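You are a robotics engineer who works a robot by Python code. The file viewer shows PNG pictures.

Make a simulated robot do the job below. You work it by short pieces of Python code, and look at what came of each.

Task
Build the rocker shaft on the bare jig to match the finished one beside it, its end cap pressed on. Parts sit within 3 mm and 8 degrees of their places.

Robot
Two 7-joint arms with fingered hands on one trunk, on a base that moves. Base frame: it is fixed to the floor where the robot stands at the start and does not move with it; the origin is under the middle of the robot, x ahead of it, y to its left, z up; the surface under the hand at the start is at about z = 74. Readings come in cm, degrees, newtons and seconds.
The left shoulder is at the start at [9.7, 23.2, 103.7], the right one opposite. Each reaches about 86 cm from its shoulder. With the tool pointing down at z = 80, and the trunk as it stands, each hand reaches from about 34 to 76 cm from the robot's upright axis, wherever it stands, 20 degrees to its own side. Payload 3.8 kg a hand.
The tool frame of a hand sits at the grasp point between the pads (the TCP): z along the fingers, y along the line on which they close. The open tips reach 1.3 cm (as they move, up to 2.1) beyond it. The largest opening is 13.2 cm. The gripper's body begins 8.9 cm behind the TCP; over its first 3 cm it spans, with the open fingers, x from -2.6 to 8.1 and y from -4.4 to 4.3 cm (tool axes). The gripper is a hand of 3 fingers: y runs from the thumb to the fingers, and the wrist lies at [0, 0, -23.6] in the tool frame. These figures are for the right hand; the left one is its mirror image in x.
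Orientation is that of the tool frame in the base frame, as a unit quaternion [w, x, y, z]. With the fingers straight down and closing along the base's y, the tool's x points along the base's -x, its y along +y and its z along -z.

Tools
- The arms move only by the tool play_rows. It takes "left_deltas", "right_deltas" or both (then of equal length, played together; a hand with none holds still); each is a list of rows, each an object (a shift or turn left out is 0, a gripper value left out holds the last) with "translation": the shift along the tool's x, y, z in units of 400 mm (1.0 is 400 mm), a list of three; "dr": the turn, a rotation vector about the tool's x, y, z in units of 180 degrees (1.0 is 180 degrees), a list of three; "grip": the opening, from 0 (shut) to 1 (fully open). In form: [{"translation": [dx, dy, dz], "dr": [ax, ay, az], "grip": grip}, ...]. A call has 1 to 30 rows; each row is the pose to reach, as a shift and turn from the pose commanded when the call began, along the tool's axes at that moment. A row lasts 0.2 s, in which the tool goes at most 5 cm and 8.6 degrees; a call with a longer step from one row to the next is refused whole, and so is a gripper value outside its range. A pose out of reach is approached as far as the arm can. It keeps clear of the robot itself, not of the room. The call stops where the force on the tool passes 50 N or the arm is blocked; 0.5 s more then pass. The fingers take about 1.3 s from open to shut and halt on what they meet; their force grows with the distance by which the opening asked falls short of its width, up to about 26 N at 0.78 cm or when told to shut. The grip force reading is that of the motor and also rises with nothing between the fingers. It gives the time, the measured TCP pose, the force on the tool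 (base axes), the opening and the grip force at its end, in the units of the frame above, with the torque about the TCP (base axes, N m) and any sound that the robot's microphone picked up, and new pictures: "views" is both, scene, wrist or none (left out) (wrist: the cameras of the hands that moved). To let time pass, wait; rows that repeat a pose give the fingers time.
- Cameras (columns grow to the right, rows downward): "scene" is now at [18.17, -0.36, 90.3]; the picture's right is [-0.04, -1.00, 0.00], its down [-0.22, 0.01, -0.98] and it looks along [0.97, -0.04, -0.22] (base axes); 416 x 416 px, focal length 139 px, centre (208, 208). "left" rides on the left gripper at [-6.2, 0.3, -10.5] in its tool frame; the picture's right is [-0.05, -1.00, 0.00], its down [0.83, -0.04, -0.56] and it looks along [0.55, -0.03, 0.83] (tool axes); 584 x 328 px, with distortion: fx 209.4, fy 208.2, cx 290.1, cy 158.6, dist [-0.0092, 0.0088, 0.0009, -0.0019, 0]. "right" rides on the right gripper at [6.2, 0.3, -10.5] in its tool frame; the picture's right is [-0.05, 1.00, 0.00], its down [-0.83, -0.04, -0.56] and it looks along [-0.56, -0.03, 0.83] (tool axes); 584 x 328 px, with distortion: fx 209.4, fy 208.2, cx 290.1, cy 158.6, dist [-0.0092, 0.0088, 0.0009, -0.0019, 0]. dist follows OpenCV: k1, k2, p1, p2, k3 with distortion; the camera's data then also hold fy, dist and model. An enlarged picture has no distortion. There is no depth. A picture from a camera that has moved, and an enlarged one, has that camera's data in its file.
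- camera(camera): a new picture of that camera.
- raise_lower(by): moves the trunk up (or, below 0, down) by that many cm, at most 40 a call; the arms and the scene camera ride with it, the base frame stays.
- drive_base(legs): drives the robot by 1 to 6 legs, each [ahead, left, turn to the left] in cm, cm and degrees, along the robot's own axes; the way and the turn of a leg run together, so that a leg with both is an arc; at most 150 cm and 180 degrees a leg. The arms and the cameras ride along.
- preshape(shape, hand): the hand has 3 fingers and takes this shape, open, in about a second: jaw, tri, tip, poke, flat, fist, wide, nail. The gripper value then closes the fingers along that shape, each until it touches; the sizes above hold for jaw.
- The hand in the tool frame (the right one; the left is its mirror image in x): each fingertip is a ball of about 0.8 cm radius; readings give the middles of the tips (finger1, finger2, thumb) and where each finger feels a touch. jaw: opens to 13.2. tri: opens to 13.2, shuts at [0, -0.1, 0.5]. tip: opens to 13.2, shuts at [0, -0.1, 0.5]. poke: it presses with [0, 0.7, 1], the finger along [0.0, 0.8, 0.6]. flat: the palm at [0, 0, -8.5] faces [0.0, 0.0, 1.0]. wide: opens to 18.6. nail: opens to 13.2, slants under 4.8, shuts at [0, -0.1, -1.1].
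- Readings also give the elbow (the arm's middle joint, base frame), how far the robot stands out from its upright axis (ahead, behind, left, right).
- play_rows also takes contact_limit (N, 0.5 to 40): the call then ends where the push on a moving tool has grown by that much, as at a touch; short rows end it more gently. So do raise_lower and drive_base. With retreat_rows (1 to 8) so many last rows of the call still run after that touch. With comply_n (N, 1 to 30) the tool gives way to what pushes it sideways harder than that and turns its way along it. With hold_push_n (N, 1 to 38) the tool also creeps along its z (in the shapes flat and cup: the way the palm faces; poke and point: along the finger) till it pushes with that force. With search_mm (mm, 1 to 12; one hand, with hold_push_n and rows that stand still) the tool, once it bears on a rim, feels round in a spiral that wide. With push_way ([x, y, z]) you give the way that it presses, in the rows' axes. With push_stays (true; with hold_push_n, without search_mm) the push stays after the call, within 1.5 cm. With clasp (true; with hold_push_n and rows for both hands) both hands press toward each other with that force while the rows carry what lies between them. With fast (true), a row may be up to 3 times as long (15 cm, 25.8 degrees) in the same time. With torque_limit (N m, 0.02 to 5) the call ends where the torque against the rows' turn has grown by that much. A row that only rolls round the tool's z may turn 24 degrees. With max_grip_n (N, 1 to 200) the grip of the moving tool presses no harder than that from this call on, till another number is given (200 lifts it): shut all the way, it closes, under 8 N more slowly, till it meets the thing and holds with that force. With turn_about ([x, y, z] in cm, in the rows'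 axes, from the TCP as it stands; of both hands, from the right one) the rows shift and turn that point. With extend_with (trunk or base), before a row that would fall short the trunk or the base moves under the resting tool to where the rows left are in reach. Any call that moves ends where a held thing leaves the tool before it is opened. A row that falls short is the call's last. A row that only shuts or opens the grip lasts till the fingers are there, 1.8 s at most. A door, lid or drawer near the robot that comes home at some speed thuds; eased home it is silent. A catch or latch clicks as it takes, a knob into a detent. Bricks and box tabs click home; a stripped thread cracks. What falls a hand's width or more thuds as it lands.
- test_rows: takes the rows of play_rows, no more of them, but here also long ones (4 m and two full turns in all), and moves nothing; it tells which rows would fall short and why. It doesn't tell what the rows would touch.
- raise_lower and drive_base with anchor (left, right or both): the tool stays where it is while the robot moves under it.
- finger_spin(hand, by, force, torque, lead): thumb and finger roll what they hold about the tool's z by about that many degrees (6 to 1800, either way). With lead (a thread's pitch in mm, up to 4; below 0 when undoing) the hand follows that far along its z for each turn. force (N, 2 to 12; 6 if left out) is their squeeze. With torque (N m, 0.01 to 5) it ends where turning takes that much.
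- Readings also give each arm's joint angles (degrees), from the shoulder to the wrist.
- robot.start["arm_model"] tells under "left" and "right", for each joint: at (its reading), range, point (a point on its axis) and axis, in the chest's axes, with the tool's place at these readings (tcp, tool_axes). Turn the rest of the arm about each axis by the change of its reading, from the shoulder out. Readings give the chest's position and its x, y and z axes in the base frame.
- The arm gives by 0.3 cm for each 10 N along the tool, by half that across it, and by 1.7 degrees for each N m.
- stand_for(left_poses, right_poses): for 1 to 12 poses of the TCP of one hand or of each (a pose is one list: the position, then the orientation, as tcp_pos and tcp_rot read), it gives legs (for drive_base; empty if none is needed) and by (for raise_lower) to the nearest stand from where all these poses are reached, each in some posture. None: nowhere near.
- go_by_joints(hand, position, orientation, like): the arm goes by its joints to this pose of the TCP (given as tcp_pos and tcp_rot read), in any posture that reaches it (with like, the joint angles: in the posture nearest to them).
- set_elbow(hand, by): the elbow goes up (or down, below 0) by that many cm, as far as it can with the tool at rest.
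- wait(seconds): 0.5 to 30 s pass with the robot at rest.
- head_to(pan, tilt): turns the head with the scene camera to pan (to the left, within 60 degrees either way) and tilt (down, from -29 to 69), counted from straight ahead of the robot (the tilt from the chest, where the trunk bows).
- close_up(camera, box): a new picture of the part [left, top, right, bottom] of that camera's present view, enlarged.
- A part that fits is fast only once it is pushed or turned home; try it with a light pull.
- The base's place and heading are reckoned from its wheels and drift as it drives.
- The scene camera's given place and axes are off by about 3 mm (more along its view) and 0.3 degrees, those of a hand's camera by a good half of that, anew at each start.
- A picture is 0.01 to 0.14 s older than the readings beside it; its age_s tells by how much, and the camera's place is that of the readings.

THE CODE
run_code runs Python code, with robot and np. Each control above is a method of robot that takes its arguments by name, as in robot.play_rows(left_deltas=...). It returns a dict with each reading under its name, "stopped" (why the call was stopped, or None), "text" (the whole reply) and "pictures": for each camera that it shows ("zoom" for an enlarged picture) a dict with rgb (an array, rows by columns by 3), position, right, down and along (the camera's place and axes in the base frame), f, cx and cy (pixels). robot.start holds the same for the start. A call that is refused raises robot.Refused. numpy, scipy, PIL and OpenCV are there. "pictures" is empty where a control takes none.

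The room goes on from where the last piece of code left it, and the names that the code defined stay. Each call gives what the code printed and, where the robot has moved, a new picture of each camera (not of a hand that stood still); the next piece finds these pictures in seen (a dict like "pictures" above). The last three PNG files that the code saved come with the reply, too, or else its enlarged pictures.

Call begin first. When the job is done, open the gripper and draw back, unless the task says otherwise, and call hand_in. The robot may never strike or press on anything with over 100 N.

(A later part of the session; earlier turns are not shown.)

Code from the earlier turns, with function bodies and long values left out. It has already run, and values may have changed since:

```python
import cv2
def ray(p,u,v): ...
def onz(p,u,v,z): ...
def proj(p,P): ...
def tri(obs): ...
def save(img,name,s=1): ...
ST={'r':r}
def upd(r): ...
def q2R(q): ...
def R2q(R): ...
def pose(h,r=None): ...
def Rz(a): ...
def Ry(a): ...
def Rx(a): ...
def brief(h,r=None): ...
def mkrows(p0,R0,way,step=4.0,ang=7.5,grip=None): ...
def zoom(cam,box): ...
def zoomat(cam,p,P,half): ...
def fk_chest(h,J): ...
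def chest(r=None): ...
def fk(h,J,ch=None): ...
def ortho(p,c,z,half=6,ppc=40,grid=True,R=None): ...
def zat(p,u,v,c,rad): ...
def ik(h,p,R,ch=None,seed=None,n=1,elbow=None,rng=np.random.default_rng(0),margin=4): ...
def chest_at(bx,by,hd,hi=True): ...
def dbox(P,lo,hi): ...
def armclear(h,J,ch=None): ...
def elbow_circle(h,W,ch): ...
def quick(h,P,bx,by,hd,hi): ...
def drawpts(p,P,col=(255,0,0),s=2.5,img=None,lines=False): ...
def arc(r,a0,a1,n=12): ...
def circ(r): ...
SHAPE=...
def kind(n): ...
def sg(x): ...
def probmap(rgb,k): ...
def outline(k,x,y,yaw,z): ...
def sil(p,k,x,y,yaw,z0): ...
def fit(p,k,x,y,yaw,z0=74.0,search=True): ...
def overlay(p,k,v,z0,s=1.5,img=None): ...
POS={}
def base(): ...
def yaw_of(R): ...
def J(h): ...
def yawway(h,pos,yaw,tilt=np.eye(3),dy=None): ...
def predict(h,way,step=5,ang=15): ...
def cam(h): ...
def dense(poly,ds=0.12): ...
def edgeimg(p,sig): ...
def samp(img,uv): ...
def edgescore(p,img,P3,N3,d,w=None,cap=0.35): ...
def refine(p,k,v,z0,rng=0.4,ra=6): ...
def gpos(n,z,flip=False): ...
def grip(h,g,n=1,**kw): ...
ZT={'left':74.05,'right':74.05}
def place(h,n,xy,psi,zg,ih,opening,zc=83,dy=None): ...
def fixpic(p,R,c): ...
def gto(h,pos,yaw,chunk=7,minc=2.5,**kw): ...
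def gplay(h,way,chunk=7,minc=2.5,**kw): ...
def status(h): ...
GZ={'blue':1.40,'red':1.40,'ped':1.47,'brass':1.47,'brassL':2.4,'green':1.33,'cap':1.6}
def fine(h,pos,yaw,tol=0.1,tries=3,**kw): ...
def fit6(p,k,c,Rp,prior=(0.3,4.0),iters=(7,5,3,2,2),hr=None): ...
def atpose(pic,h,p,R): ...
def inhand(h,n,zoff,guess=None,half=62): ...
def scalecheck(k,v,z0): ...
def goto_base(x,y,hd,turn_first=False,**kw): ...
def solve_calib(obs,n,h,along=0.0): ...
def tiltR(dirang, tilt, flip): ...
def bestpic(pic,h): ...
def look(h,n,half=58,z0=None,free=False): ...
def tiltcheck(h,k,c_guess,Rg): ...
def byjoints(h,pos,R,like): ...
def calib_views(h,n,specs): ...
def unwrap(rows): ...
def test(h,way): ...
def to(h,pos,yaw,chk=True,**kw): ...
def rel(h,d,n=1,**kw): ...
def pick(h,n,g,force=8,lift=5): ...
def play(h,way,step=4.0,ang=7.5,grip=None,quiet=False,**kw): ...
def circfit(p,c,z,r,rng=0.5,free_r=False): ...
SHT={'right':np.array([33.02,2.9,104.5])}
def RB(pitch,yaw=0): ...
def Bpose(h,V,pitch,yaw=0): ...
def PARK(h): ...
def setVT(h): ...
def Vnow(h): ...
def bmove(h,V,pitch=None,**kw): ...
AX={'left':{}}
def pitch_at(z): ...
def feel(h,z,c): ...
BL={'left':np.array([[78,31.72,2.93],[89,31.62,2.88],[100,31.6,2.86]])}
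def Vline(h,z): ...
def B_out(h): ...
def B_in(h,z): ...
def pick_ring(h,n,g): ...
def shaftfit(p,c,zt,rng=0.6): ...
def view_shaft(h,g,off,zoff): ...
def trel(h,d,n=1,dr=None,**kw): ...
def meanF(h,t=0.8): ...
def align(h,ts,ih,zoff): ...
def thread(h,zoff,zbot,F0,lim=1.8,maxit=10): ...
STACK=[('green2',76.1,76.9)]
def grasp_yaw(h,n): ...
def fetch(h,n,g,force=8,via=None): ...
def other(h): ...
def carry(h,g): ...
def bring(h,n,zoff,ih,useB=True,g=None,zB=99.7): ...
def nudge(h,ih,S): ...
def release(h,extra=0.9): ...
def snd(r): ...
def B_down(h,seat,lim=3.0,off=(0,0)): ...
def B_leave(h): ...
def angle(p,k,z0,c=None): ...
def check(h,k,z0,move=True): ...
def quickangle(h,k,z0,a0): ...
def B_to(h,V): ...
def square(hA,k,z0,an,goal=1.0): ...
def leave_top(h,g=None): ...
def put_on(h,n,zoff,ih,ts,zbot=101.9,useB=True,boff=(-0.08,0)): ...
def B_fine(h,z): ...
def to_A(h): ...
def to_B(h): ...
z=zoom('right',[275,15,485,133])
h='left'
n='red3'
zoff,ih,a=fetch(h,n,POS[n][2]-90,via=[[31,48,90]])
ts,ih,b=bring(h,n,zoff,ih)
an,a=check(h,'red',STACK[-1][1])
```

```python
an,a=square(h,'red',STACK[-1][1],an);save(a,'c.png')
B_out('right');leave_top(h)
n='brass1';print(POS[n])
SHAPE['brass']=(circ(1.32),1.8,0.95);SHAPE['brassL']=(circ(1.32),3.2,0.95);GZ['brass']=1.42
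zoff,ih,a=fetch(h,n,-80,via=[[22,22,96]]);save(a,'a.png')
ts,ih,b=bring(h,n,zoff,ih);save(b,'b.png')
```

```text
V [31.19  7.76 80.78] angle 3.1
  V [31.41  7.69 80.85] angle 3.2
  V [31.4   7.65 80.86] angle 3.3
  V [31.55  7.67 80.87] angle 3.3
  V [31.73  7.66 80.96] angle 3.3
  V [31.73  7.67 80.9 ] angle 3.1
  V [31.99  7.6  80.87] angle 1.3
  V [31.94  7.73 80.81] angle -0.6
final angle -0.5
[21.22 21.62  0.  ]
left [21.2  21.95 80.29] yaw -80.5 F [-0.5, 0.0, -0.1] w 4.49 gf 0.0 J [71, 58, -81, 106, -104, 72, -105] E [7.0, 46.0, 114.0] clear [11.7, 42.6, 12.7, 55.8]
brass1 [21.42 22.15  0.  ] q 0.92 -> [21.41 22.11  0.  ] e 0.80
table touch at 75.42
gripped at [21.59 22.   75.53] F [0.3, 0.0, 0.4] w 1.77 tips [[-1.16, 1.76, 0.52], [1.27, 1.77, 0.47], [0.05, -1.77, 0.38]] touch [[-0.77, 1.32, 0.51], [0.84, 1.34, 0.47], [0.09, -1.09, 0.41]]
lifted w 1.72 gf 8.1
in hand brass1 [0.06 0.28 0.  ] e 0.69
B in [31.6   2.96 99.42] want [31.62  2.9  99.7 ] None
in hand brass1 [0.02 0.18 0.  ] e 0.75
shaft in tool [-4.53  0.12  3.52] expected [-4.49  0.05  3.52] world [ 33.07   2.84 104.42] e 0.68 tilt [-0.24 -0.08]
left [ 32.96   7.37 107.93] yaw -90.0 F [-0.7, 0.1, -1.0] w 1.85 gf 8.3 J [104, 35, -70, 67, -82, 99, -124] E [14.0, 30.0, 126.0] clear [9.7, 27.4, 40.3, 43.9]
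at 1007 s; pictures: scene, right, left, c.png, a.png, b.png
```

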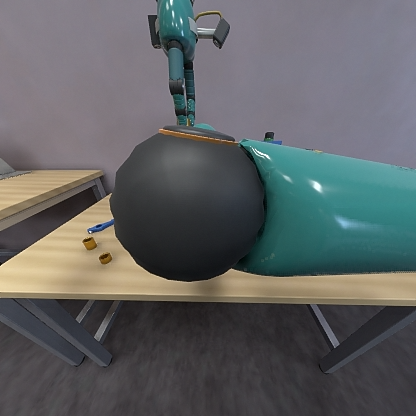

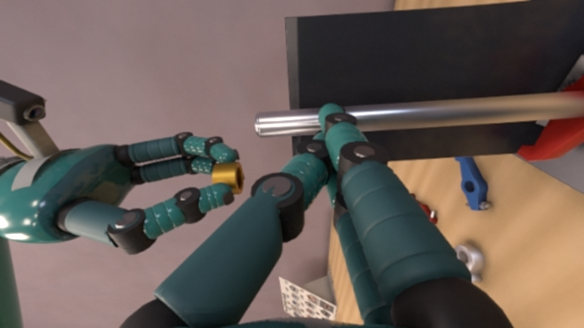

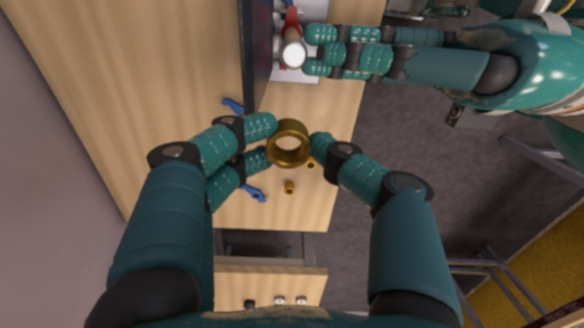

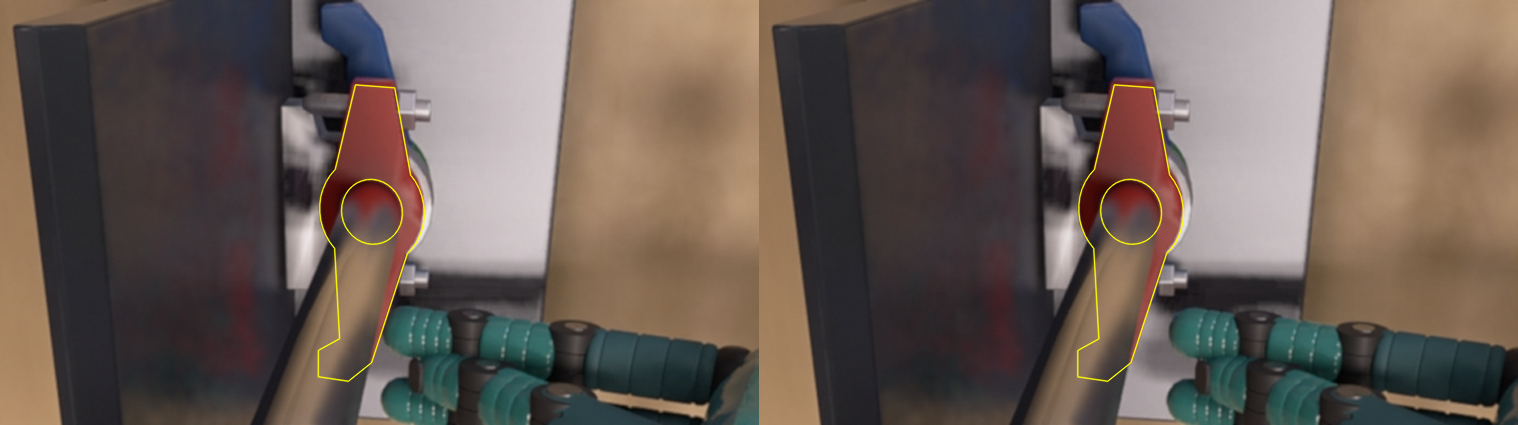

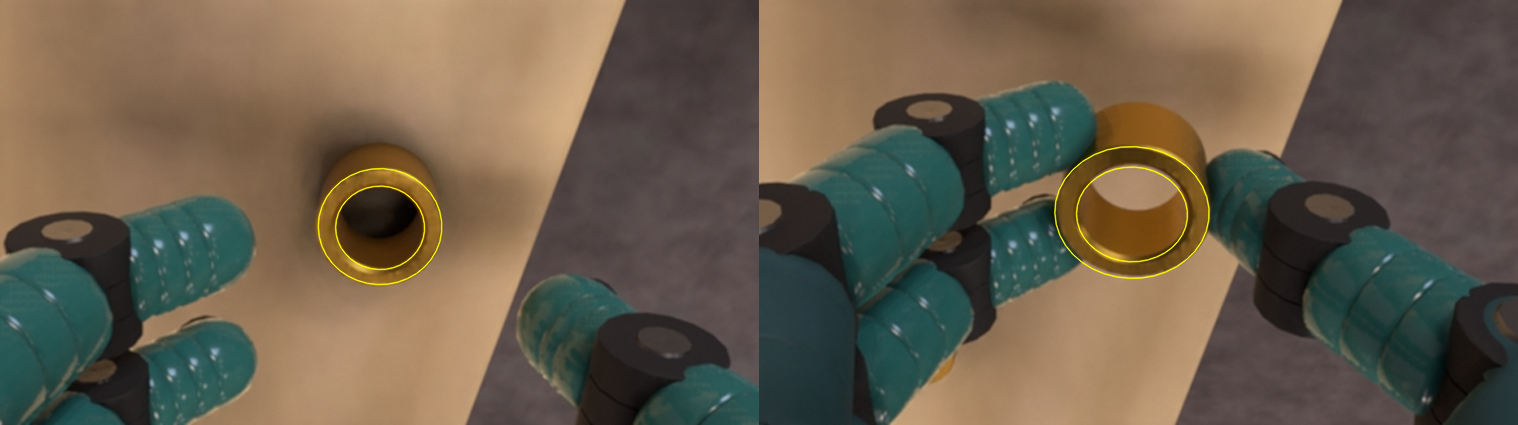

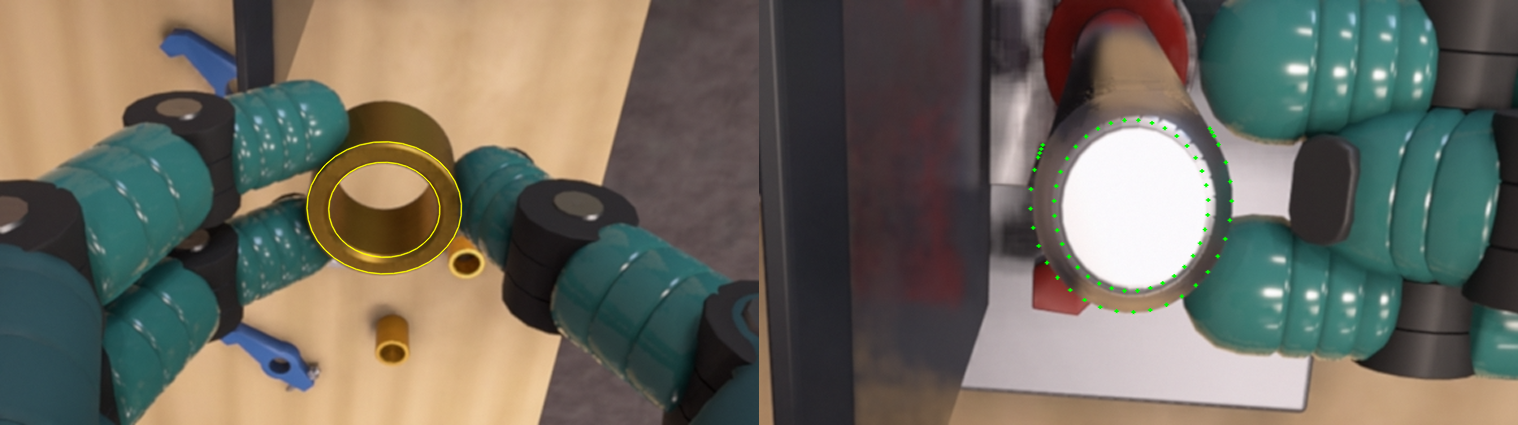

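```python
ims=put_on(h,n,zoff,ih,ts,boff=(0.0,0))
B_out('right')
def side(zc,half=26,s=1.2):
    sp=cam('scene');z=zoomat('scene',sp,[33,2.7,zc],half);return cv2.resize(z['rgb'],None,fx=s,fy=s,interpolation=cv2.INTER_CUBIC)
an,a=check(h,'red',80.1)
save(np.hstack([a,cv2.resize(side(80),(425,425))]),'a.png')
```

```text
B at [ 31.65   2.99 100.4 ] want [ 31.62   2.9  100.2 ]
aligned at [ 32.76   2.76 106.24] F0 [-0.05  0.01 -0.44]
rest error [0.09 0.08]
  bottom 104.77 xy [32.87  3.04] dF [-0.11  0.05  0.13] w 1.78
  bottom 103.90 xy [32.94  2.8 ] dF [-1.35 -2.42 -0.38] w 1.77
  bottom 103.05 xy [32.86  2.83] dF [-1.35 -0.98 -0.14] w 1.71
  bottom 102.67 xy [32.72  2.84] dF [0.71 0.07 0.18] w 1.7
  bottom 102.42 xy [32.71  2.7 ] dF [ 2.1  -0.32 -1.29] w 1.67
  bottom 101.85 xy [32.97  2.75] dF [-1.06 -0.27  0.18] w 1.68
B down at [31.57  2.78 82.28] [-1.7, 0.1, 1.6] off [0. 0. 0.]
red at z0 80.1 pose [33.16  2.67  0.16] angle to jig 0.6 e 0.62
at 1054 s; pictures: scene, right, left, c.png, a.png
```

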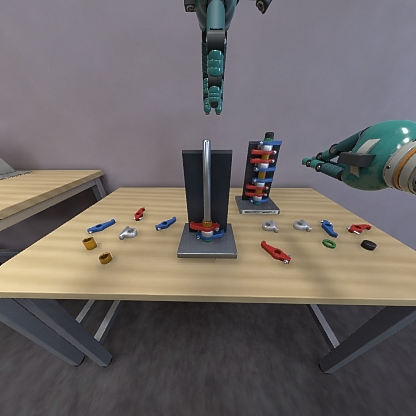

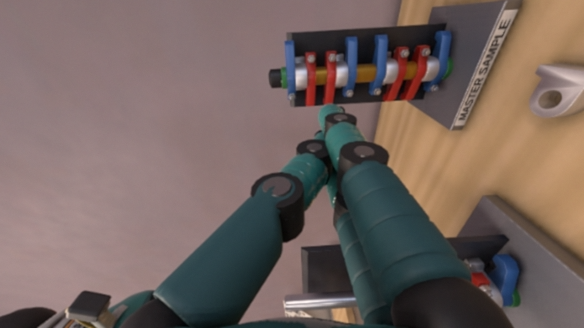

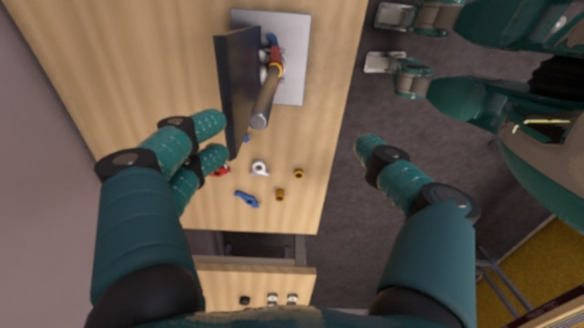

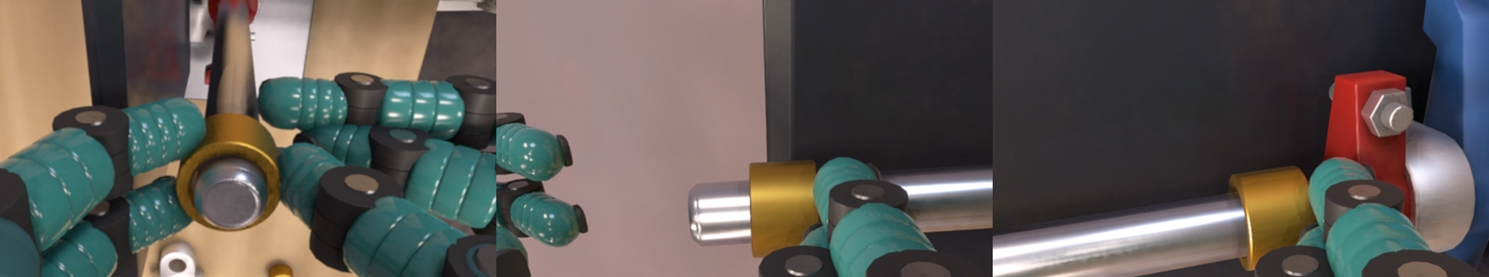

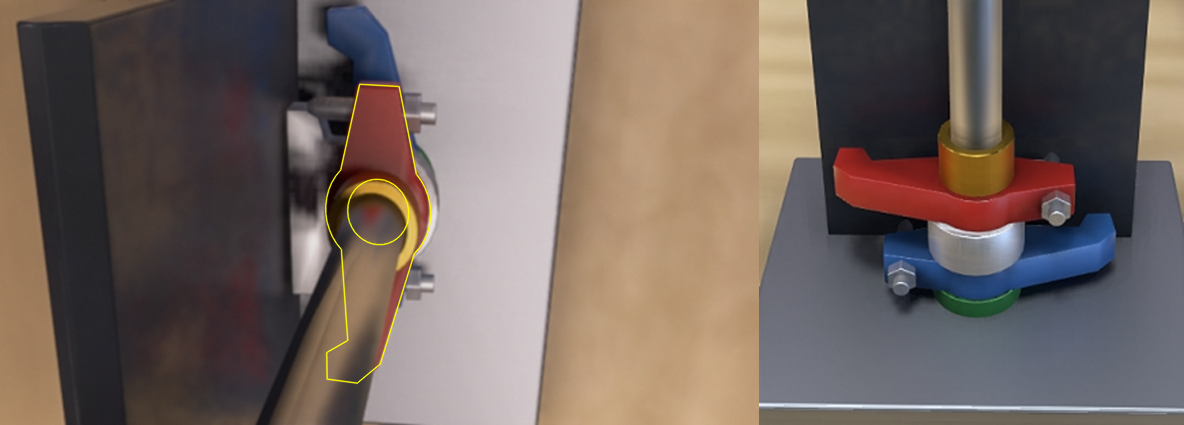

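```python
import inspect
def B_down(h,seat,lim=3.0,off=(0,0)):
    zend=seat+1.15;off=np.array([off[0],off[1],0.])
    for it in range(16):
        z=Vnow(h)[2]
        if z<zend+0.2: break
        z2=max(zend+0.8,z-6.0) if z>zend+1.2 else zend
        zs=np.linspace(z,z2,max(2,int((z-z2)/(0.45 if z2>zend else 0.15))+2))[1:]
        r=play(h,[Bpose(h,Vline(h,zz)+off,pitch_at(zz)) for zz in zs],step=0.6,contact_limit=lim if z2>zend else 2.0,quiet=True);snd(r)
        F=meanF(h,0.5)
        if r['stopped'] or np.linalg.norm(F[:2])>1.2:
            print('  B feels',F,'at',Vnow(h),bool(r['stopped']))
            if Vnow(h)[2]<zend+0.3: break
            if np.linalg.norm(F[:2])>0.8:
                d=np.r_[0.04*F[:2],0];rel(h,1.5*d,1);off+=0.6*d
    print('B down at',Vnow(h),ST['r'][h+'_wrist_force'],'off',off)
    if Vnow(h)[2]<seat+0.95: rel(h,[0,0,0.2])
    return Vnow(h)[2]<zend+0.4
def trunk(low,hA,by=14):
    hB=other(hA);s=1 if hB=='left' else -1
    if low:
        play(hB,[Bpose(hB,[43,2.9+s*33,100],2)],step=3,quiet=True)
        r=upd(robot.raise_lower(by=-by,anchor='both'))
    else:
        r=upd(robot.raise_lower(by=118.2-ST['r']['chest position'][2],anchor='both'))
        play(hB,[Bpose(hB,[33,2.9+s*24,100],2)],step=3,quiet=True)
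    print('chest',r['chest position'],r['stopped'],r['robot x, y, heading'])
leave_top(h)
n='red4';g=POS[n][2]+90
gto(h,[35,31,90],g,chunk=12,grip=5/13.2)
trunk(True,h);status(h);status('right')
zoff,ih,a=fetch(h,n,g);save(a,'a.png')
gto(h,[35,28,88],yaw_of(pose(h)[1]),chunk=12)
trunk(False,h);status(h);status('right')
ts,ih,b=bring(h,n,zoff,ih);save(b,'b.png')
```

```text
chest [-15.18, 2.18, 104.09] None [-20.05, 2.2, 0.2]
left [35.   31.15 90.  ] yaw 14.8 F [0.5, -1.1, 0.3] w 5.03 gf 0.1 J [108, 77, -61, 94, -83, 100, -32] E [11.0, 49.0, 108.0] clear [17.4, 43.0, 22.6, 42.3]
right [ 41.47 -30.36 102.66] yaw 80.5 F [-0.1, 0.1, 0.7] w 0.01 gf 0.0 J [73, 103, -47, 134, -2, -55, -76] E [-1.0, -52.0, 110.0] clear [22.3, 19.9, 24.4, 47.1]
left [48.7  32.49 80.66] yaw 15.3 F [0.1, 0.0, 0.6] w 5.03 gf 0.0 J [108, 52, -67, 44, -94, 92, -58] E [19.0, 38.0, 104.0] clear [20.0, 40.0, 13.1, 28.3]
red4 [ 49.22  32.11 -75.91] q 0.96 -> [ 49.21  32.11 -75.53] e 0.74
table touch at 75.48
gripped at [49.18 32.05 75.55] F [0.5, 0.1, 0.7] w 2.83 tips [[-1.18, 1.92, 0.5], [1.17, 1.8, 0.53], [0.03, -2.5, 0.44]] touch [None, [0.68, 1.32, 0.55], [-0.13, -1.67, 0.37]]
lifted w 2.46 gf 7.7
in hand red4 [ -0.22  -0.01 -90.09] e 0.67
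chest [-21.73, 1.95, 118.29] None [-20.06, 2.2, 0.2]
left [35.13 27.85 88.55] yaw 14.3 F [-0.6, -0.4, -0.8] w 2.45 gf 8.1 J [80, 52, -74, 72, -91, 81, -40] E [10.0, 43.0, 117.0] clear [14.0, 39.6, 20.9, 41.6]
right [ 31.42 -21.3  102.68] yaw 88.1 F [0.1, 0.3, -0.6] w 0.01 gf 0.0 J [48, 69, -67, 133, -29, -76, -80] E [-2.0, -49.0, 110.0] clear [16.7, 29.6, 24.4, 57.1]
B in [31.52  2.84 99.56] want [31.62  2.9  99.7 ] None
in hand red4 [ -0.23  -0.02 -89.71] e 0.66
shaft in tool [-4.62  2.41  3.44] expected [-4.66  2.44  3.44] world [ 33.03   2.84 104.42] e 0.68 tilt [0.08 0.24]
left [ 35.4   -1.81 107.84] yaw 89.6 F [0.2, 0.0, 0.4] w 2.57 gf 7.7 J [110, 13, -73, 36, -82, 98, 46] E [13.0, 17.0, 127.0] clear [9.7, 20.9, 40.3, 41.5]
at 1096 s; pictures: scene, right, left, a.png, b.png
```

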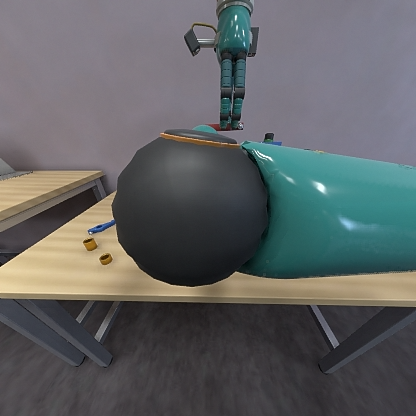

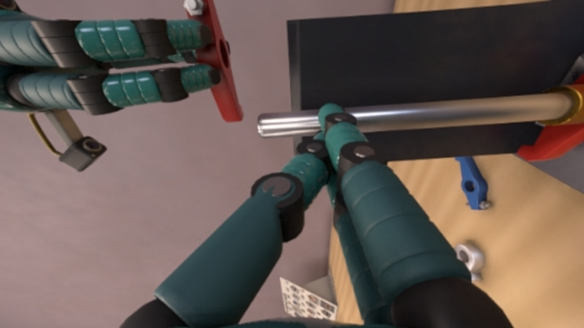

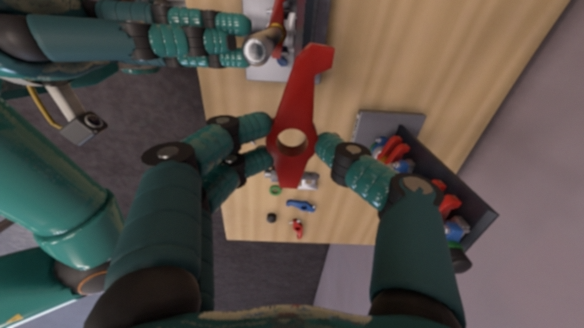

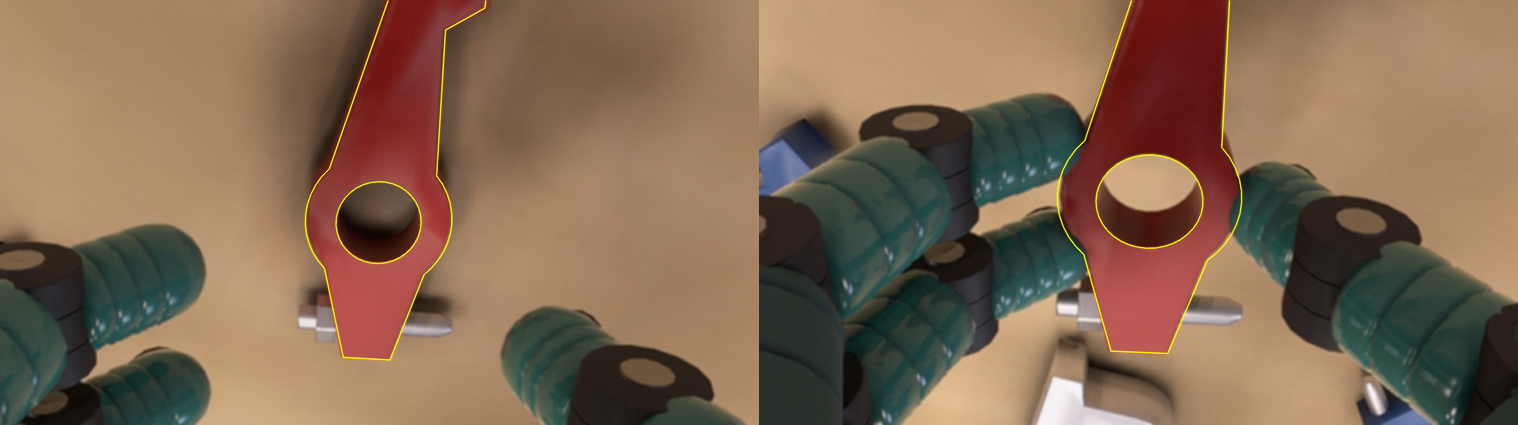

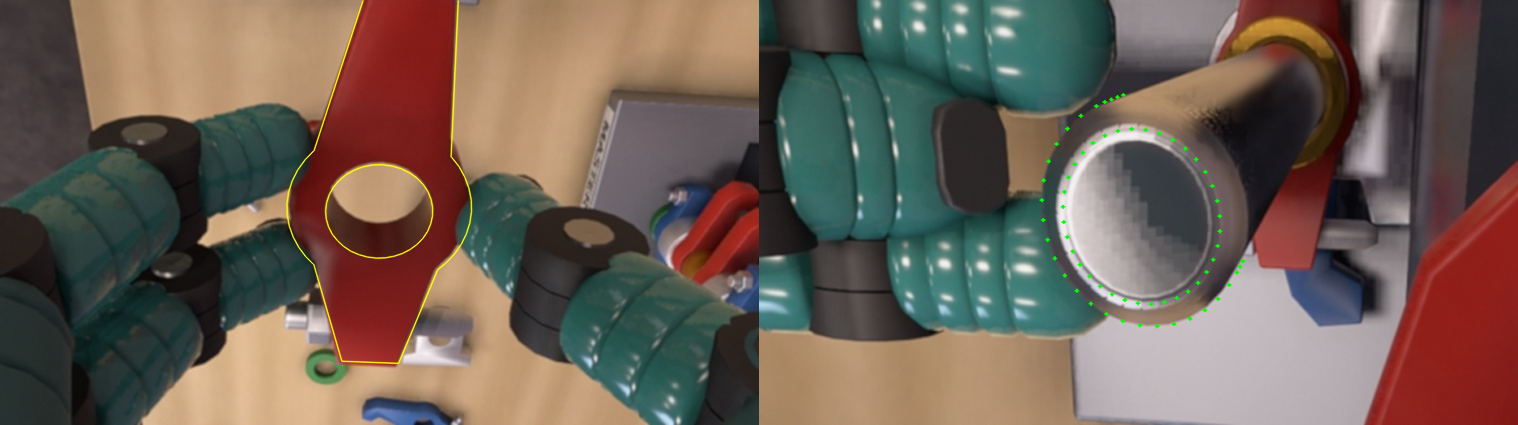

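```python
_grip=grip
def grip(h,g,n=1,**kw):
    r=_grip(h,g,n,**kw)
    if g==0: r=upd(robot.wait(seconds=0.7))
    return r
def finish(h,n,zoff,ih,ts,**kw):
    k=kind(n);hB=other(h)
    ims=put_on(h,n,zoff,ih,ts,boff=(0,0) if k.startswith('brass') else (-0.08,0),**kw);out=[]
    if k in('blue','red','ped'):
        an,a=check(h,k,STACK[-1][1])
        if k!='ped' and abs(an)>2:
            an,a=square(h,k,STACK[-1][1],an);a=a[:,a.shape[1]//2:]
        out.append(a)
    B_out(hB)
    out.append(cv2.resize(side(max(80,STACK[-1][1]-2.5),30),(425,425)));save(np.hstack(out),'d.png')
    leave_top(h)
finish(h,n,zoff,ih,ts)
```

```text
B at [ 31.55   2.95 100.06] want [ 31.62   2.9  100.2 ]
aligned at [ 33.4    2.8  106.19] F0 [-0.12 -0.36 -0.54]
rest error [-0.41 -0.17]
  bottom 104.71 xy [32.93  2.49] dF [-0.14  0.43  0.15] w 2.48
  bottom 103.79 xy [32.91  2.59] dF [ 1.31  0.71 -0.65] w 2.53
  bottom 103.10 xy [33.02  2.54] dF [-0.02  2.06 -0.55] w 2.57
  bottom 102.85 xy [33.02  2.53] dF [ 0.14  0.92 -0.57] w 2.57
  bottom 102.76 xy [33.02  2.58] dF [ 0.55 -1.33 -0.46] w 2.61
  bottom 102.00 xy [33.    2.56] dF [0.15 0.77 0.24] w 2.61
B down at [31.66  2.95 84.41] [-0.5, -1.1, -0.2] off [-0.08  0.    0.  ]
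red at z0 83.3 pose [33.13  2.79 -1.05] angle to jig -0.6 e 0.63
at 1146 s; pictures: scene, right, left, c.png, d.png
```

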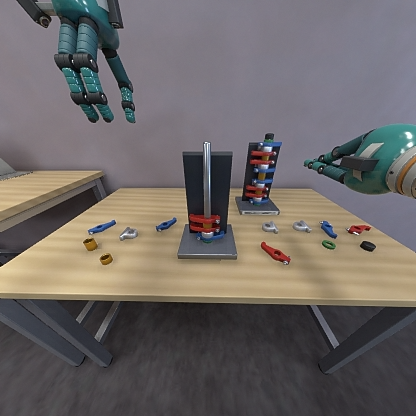

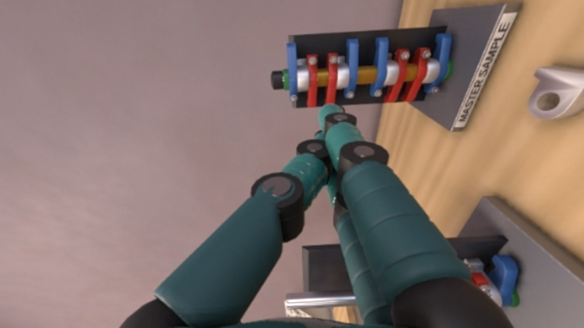

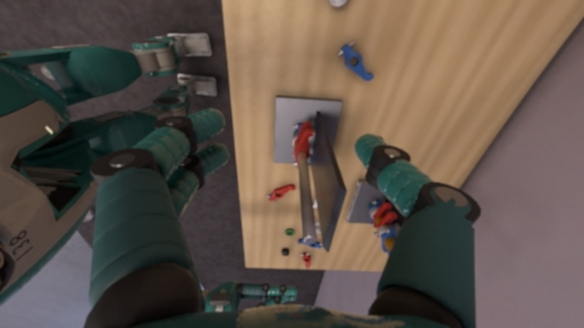

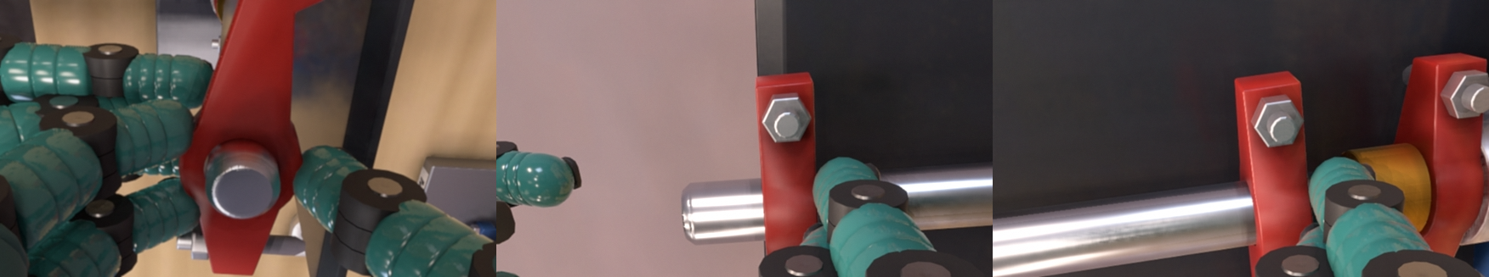

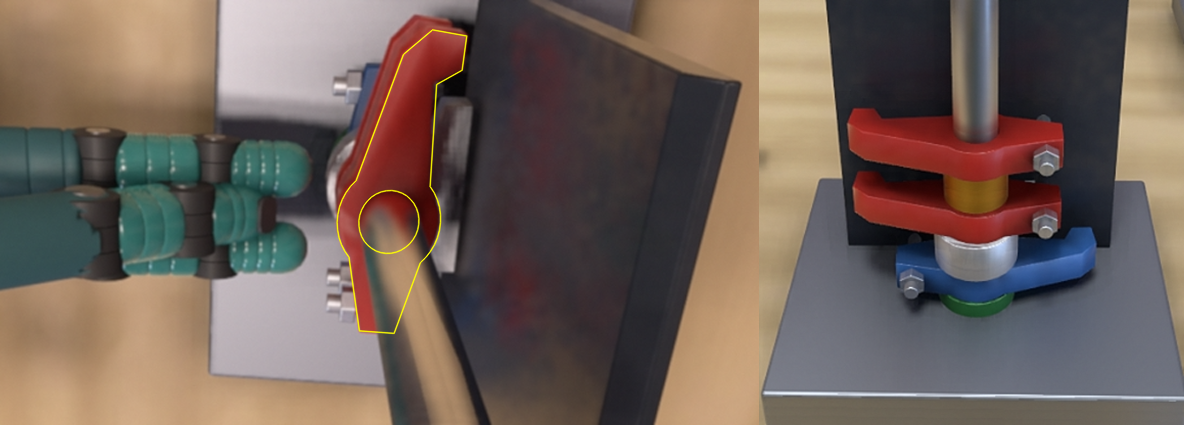

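```python
def nudge(h,ih,S):
    for i in range(3):
        p,R=pose(h);e=S[:2]-(p+R@[ih[0],ih[1],0])[:2];print('rest error',e)
        if np.linalg.norm(e)<0.13: break
        rel(h,[*(0.7*e),0],1);upd(robot.wait(seconds=0.5))
n='ped4'
zoff,ih,a=fetch(h,n,POS[n][2]-90,via=[[35,29,95]])
ts,ih,b=bring(h,n,zoff,ih);save(np.vstack([a,b]),'a.png',0.7)
assert np.linalg.norm((pose(h)[0]+pose(h)[1]@ts-SHT[h])[:2])<0.3 and np.abs(ih[:2]-[0,-0.58]).max()<0.5
finish(h,n,zoff,ih,ts)
```

```text
left [36.76 29.4  80.57] yaw -0.1 F [0.2, -0.1, 0.5] w 6.16 gf 0.1 J [73, 45, -74, 60, -96, 75, -61] E [10.0, 40.0, 112.0] clear [15.0, 40.0, 13.0, 40.3]
ped4 [37.31 29.46 89.32] q 0.85 -> [37.52 29.43 89.2 ] e 0.83
table touch at 75.55
gripped at [37.59 29.78 75.79] F [0.5, 0.1, -0.1] w 4.31 tips [[-1.16, 3.01, 0.53], [1.18, 3.07, 0.46], [0.01, -2.99, 0.41]] touch [[-0.99, 2.41, 0.46], [1.21, 2.39, 0.52], [0.25, -2.3, 0.36]]
lifted w 4.34 gf 8.0
in hand ped4 [ 0.06 -0.51 89.65] e 0.62
B in [31.29  3.14 99.75] want [31.62  2.9  99.7 ] None
in hand ped4 [ 0.04 -0.58 89.03] e 0.55
shaft in tool [-4.88 -1.31  3.43] expected [-4.8  -1.49  3.43] world [ 33.18   2.81 104.42] e 0.62 tilt [-0.16 -0.32]
left [ 34.51   7.7  107.82] yaw -90.1 F [-0.7, 0.2, 0.0] w 4.2 gf 7.9 J [102, 32, -66, 62, -86, 101, -128] E [14.0, 29.0, 126.0] clear [9.9, 26.8, 40.5, 42.5]
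B at [ 31.64   2.86 100.05] want [ 31.62   2.9  100.2 ]
aligned at [ 33.54   3.14 106.24] F0 [-0.06 -0.08 -0.88]
rest error [ 0.13 -0.34]
rest error [-0.04  0.05]
  bottom 104.84 xy [33.71  2.76] dF [ 0.24 -0.14  0.29] w 4.2
  bottom 104.50 xy [33.69  2.81] dF [ 0.54 -0.23  0.34] w 4.29
  bottom 104.44 xy [33.83  2.65] dF [-0.01  0.48  0.1 ] w 4.29
  bottom 104.49 xy [33.8   2.75] dF [-0.46 -0.29  0.61] w 4.3
  bottom 104.48 xy [33.84  2.66] dF [-0.04  0.38 -0.09] w 4.31
  bottom 104.43 xy [33.76  2.65] dF [0.18 0.24 0.25] w 4.31
  bottom 104.58 xy [33.74  2.58] dF [0.13 0.05 0.36] w 4.37
  bottom 104.44 xy [33.89  2.66] dF [-0.03 -0.23  0.18] w 4.39
  bottom 103.77 xy [33.7   2.64] dF [-0.76 -0.92 -0.26] w 4.39
  bottom 103.93 xy [33.79  2.58] dF [-0.98 -0.36  0.17] w 4.39
Traceback (most recent call last):
  File "code93", line 11, in <module>
    finish(h,n,zoff,ih,ts)
    ~~~~~~^^^^^^^^^^^^^^^^
  File "code92", line 9, in finish
    ims=put_on(h,n,zoff,ih,ts,boff=(0,0) if k.startswith('brass') else (-0.08,0),**kw);out=[]
  File "code83", line 7, in put_on
    if not thread(h,zoff,zbot,F0): raise RuntimeError('not threaded')
                                   ^^^^^^^^^^^^^^^^^^^^^^^^^^^^^^^^^^
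RuntimeError: not threaded
at 1208 s; pictures: scene, right, left, a.png
```

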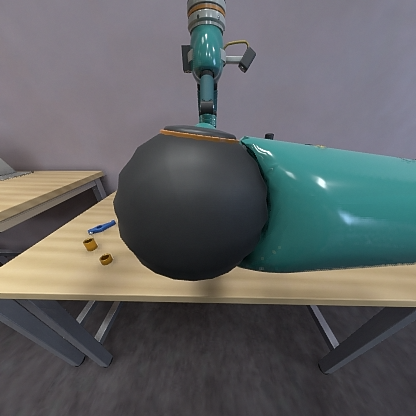

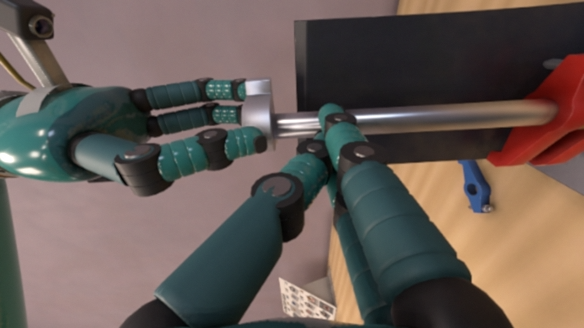

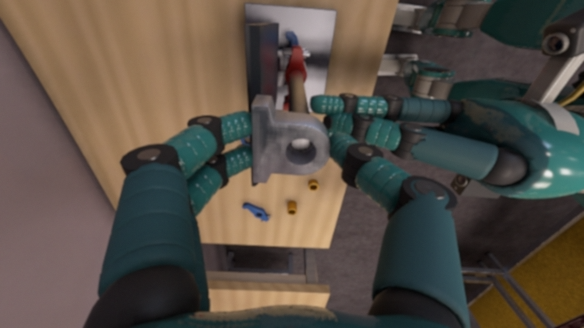

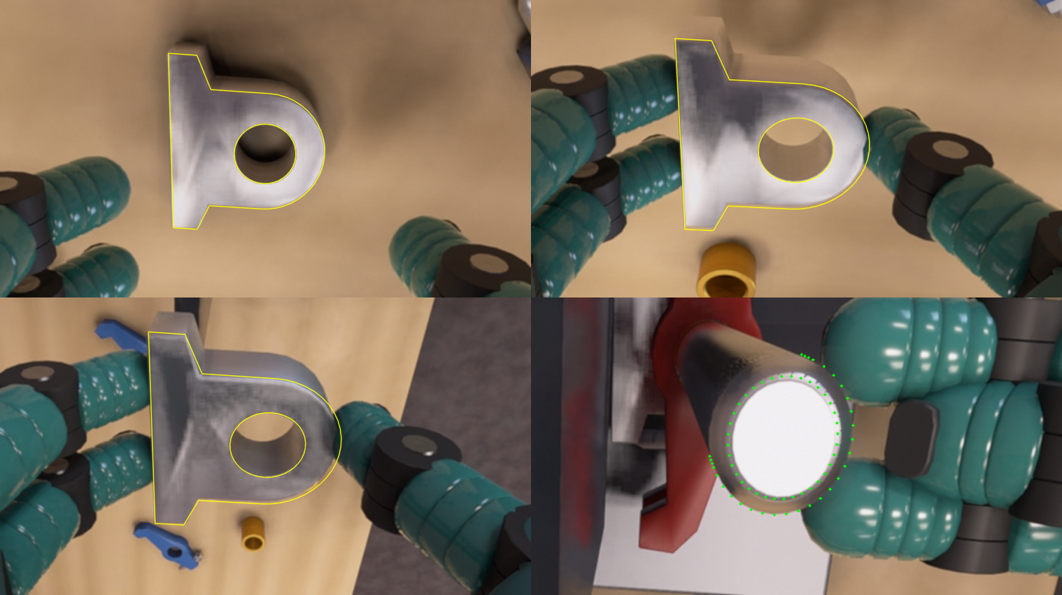

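```python
a=zoom(h,[190,80,400,198])['rgb'];b=zoom('right',[194,60,394,172])['rgb']
F0=np.array([-0.06,-0.08,-0.88])
ok=thread(h,zoff,101.9,F0,lim=2.2);print(ok)
save(np.vstack([np.hstack([a,b]),np.hstack([zoom(h,[190,80,400,198])['rgb'],zoom('right',[194,60,394,172])['rgb']])]),'a.png')
```

```text
bottom 103.99 xy [33.81  2.55] dF [-1.87  0.38 -0.62] w 4.39
  bottom 103.07 xy [33.59  2.73] dF [ 0.86 -2.67 -0.84] w 4.4
  bottom 102.60 xy [33.82  2.39] dF [ 0.46  2.16 -0.2 ] w 4.34
  bottom 102.79 xy [33.65  2.53] dF [-0.19 -2.32 -0.57] w 4.37
  bottom 102.90 xy [33.71  2.34] dF [ 0.53  2.16 -1.  ] w 4.37
  bottom 102.83 xy [33.63  2.54] dF [ 1.45 -3.09 -0.94] w 4.38
  bottom 102.14 xy [33.75  2.31] dF [-0.16  0.03  0.24] w 4.38
  bottom 101.86 xy [33.75  2.5 ] dF [-0.18  0.04  0.21] w 4.38
True
at 1232 s; pictures: scene, left, a.png
```

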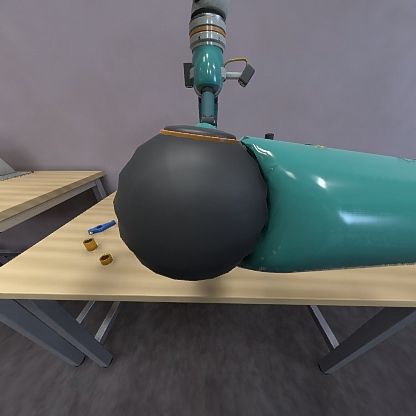

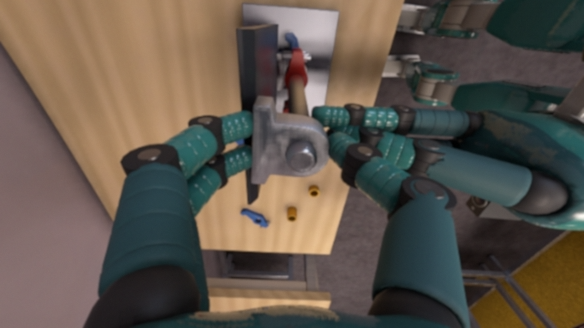

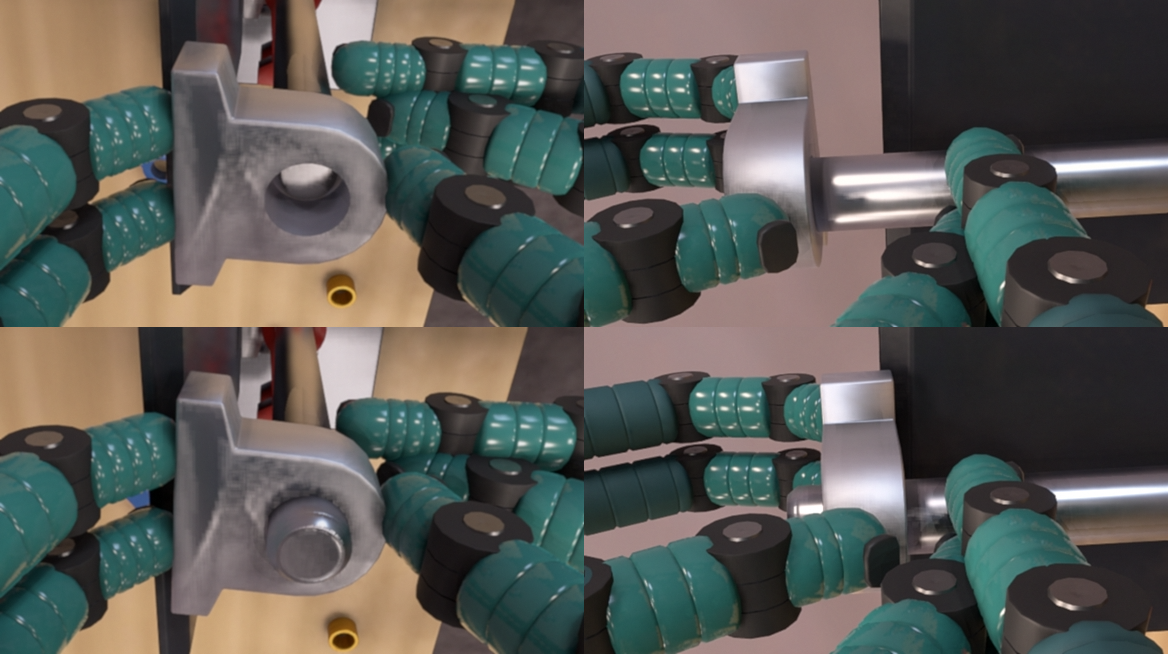

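```python
def thread(h,zoff,zbot,F0,lim=2.2,maxit=16):
    for it in range(maxit):
        F=meanF(h,0.6)-F0;p,R=pose(h);left=p[2]-zoff-zbot
        print('  bottom %.2f'%(p[2]-zoff),'xy',p[:2],'dF',F,'w',ST['r'][h+'_grip_width'])
        if left<0.15 and np.linalg.norm(F[:2])<1.3: return True
        if np.linalg.norm(F)>6: raise RuntimeError('force')
        if np.linalg.norm(F[:2])>0.7:
            d=0.04*F[:2];rel(h,[d[0],d[1],0],1)
        elif F[2]>2.2: raise RuntimeError('blocked')
        if left>=0.15:
            d=min(left,2.8);r=rel(h,[0,0,-d],int(d/0.1)+1,contact_limit=lim)
    return False
def hand_over(h,n,boff=(-0.08,0)):
    k=kind(n);hB=other(h);seat=STACK[-1][2]
    release(h);ims=[zoom(hB,[190,40,390,152])['rgb']]
    ok=B_down(hB,seat,off=boff);ims.append(zoom(hB,[190,40,390,152])['rgb']);save(np.hstack(ims),'c.png',0.85)
    if not ok: raise RuntimeError('support not down')
    B_leave(hB);STACK.append((n,seat,seat+SHAPE[k][1]))
def after(h,n):
    k=kind(n);hB=other(h);out=[]
    if k in('blue','red','ped'):
        an,a=check(h,k,STACK[-1][1])
        if k!='ped' and abs(an)>2:
            an,a=square(h,k,STACK[-1][1],an);a=a[:,a.shape[1]//2:]
        out.append(a)
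    B_out(hB)
    out.append(cv2.resize(side(max(80,STACK[-1][1]-2.5),30),(425,425)));save(np.hstack(out),'d.png')
    leave_top(h)
hand_over(h,n);after(h,n);print(STACK)
```

```text
B down at [31.55  2.97 85.67] [0.0, -0.2, -0.8] off [-0.08  0.    0.  ]
ped at z0 84.7 pose [33.17  2.77 -0.44] angle to jig -0.0 e 0.69
[('green2', 76.1, 76.9), ('blue1', 76.9, 78.3), ('ped1', 78.3, 80.1), ('red3', 80.1, 81.5), ('brass1', 81.5, 83.3), ('red4', 83.3, 84.7), ('ped4', 84.7, 86.5)]
at 1258 s; pictures: scene, right, left, c.png, d.png
```

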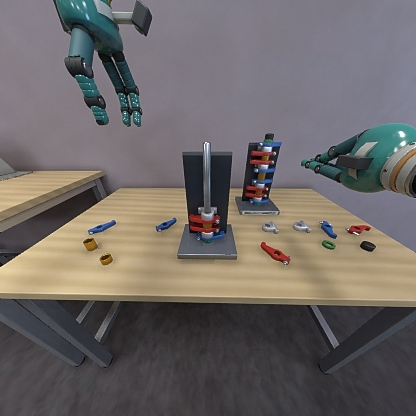

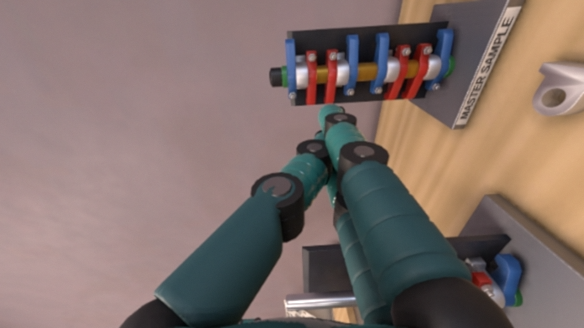

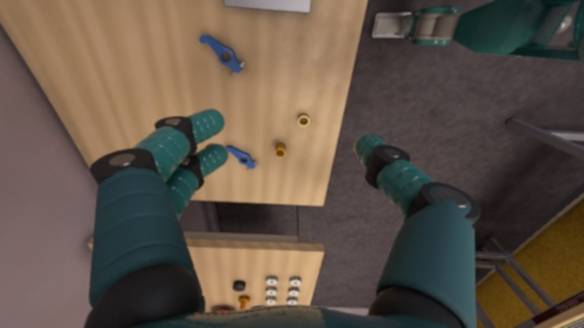

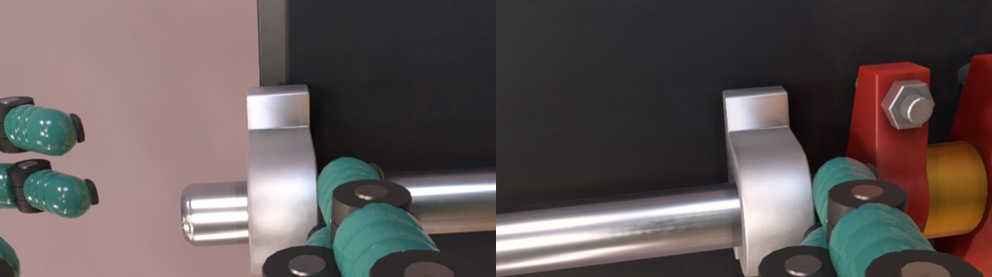

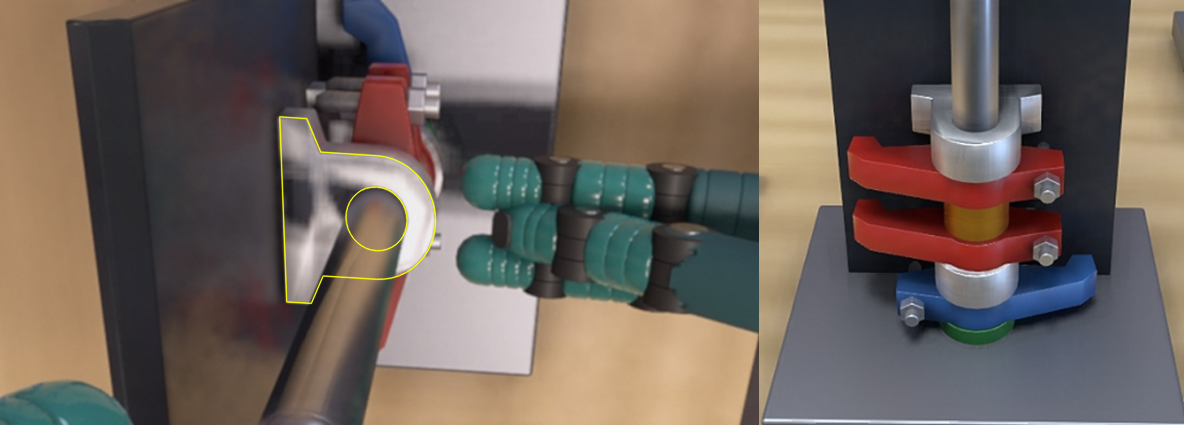

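```python
SHT['left']=np.array([33.09,2.82,104.48]);ZT['left']=74.13
n='blue3';g=POS[n][2]-90
gto(h,[35,26,92],g,chunk=12,grip=5/13.2)
trunk(True,h,by=10)
zoff,ih,a=fetch(h,n,g,via=[[41,23,84]])
gto(h,[36,26,88],yaw_of(pose(h)[1]),chunk=12)
trunk(False,h)
ts,ih,b=bring(h,n,zoff,ih);save(np.vstack([a,b]),'a.png',0.7)
assert np.linalg.norm((pose(h)[0]+pose(h)[1]@ts-SHT[h])[:2])<0.3 and np.abs(ih[:2]-[0,0.15]).max()<0.5
finish(h,n,zoff,ih,ts)
```

```text
chest [-16.1, 2.11, 108.19] None [-20.05, 2.2, 0.2]
left [41.99 19.21 80.52] yaw -45.3 F [-0.2, 0.3, -0.5] w 5.11 gf 0.1 J [101, 48, -69, 70, -95, 88, -92] E [18.0, 38.0, 105.0] clear [6.0, 28.6, 13.0, 34.9]
blue3 [42.39 19.12 42.88] q 0.91 -> [42.41 19.09 42.93] e 0.79
table touch at 75.49
gripped at [42.44 19.01 75.48] F [-0.1, -1.0, 0.4] w 2.6 tips [[-1.21, 1.85, 0.5], [1.13, 2.0, 0.47], [-0.04, -2.24, 0.46]] touch [[-0.69, 1.41, 0.47], [0.87, 1.46, 0.45], [0.11, -1.54, 0.37]]
lifted w 2.61 gf 8.0
in hand blue3 [ 0.08  0.09 90.2 ] e 0.72
chest [-21.49, 2.14, 118.24] None [-20.05, 2.2, 0.2]
B in [31.36  2.82 99.73] want [31.62  2.9  99.7 ] None
in hand blue3 [ 0.1   0.08 89.88] e 0.67
shaft in tool [-4.65 -2.54  3.63] expected [-4.78 -2.52  3.63] world [ 33.07   2.95 104.48] e 0.64 tilt [-0.08  0.08]
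left [ 35.63   7.59 108.11] yaw -90.2 F [-0.4, 0.9, -0.6] w 2.6 gf 7.9 J [104, 30, -69, 57, -85, 100, -131] E [14.0, 27.0, 126.0] clear [9.9, 25.9, 40.5, 41.3]
B at [ 31.57   2.83 100.24] want [ 31.62   2.9  100.2 ]
aligned at [ 33.19   2.7  106.22] F0 [ 0.01  0.28 -0.96]
rest error [-0.19  0.08]
rest error [-0.07  0.02]
  bottom 104.71 xy [33.07  2.74] dF [ 0.05 -0.46  0.5 ] w 2.61
  bottom 104.08 xy [32.97  2.62] dF [ 0.36 -0.53  0.3 ] w 2.53
  bottom 103.31 xy [32.9   2.82] dF [ 2.54 -1.04 -0.3 ] w 2.44
  bottom 102.44 xy [32.93  2.71] dF [-0.06 -2.19 -0.22] w 2.42
  bottom 101.84 xy [33.19  2.68] dF [-0.11 -0.54  0.19] w 2.41
B down at [31.63  2.8  87.78] [-0.1, -0.2, -0.7] off [-0.08  0.    0.  ]
blue at z0 86.5 pose [33.06  2.88 -2.7 ] angle to jig -2.3 e 0.65
  V [31.29 -2.23 87.24] angle -2.2
  V [31.39 -2.25 87.14] angle -2.0
  V [31.65 -2.14 87.33] angle -2.1
  V [31.62 -2.09 87.25] angle -2.0
  V [31.76 -2.15 87.32] angle -1.9
  V [31.66 -2.1  87.14] angle -2.0
  V [31.77 -2.04 87.19] angle -1.8
  V [31.77 -2.04 87.19] angle -1.7
  V [31.93 -2.09 87.29] angle -0.3
final angle -0.5
at 1351 s; pictures: scene, right, left, a.png, c.png, d.png
```

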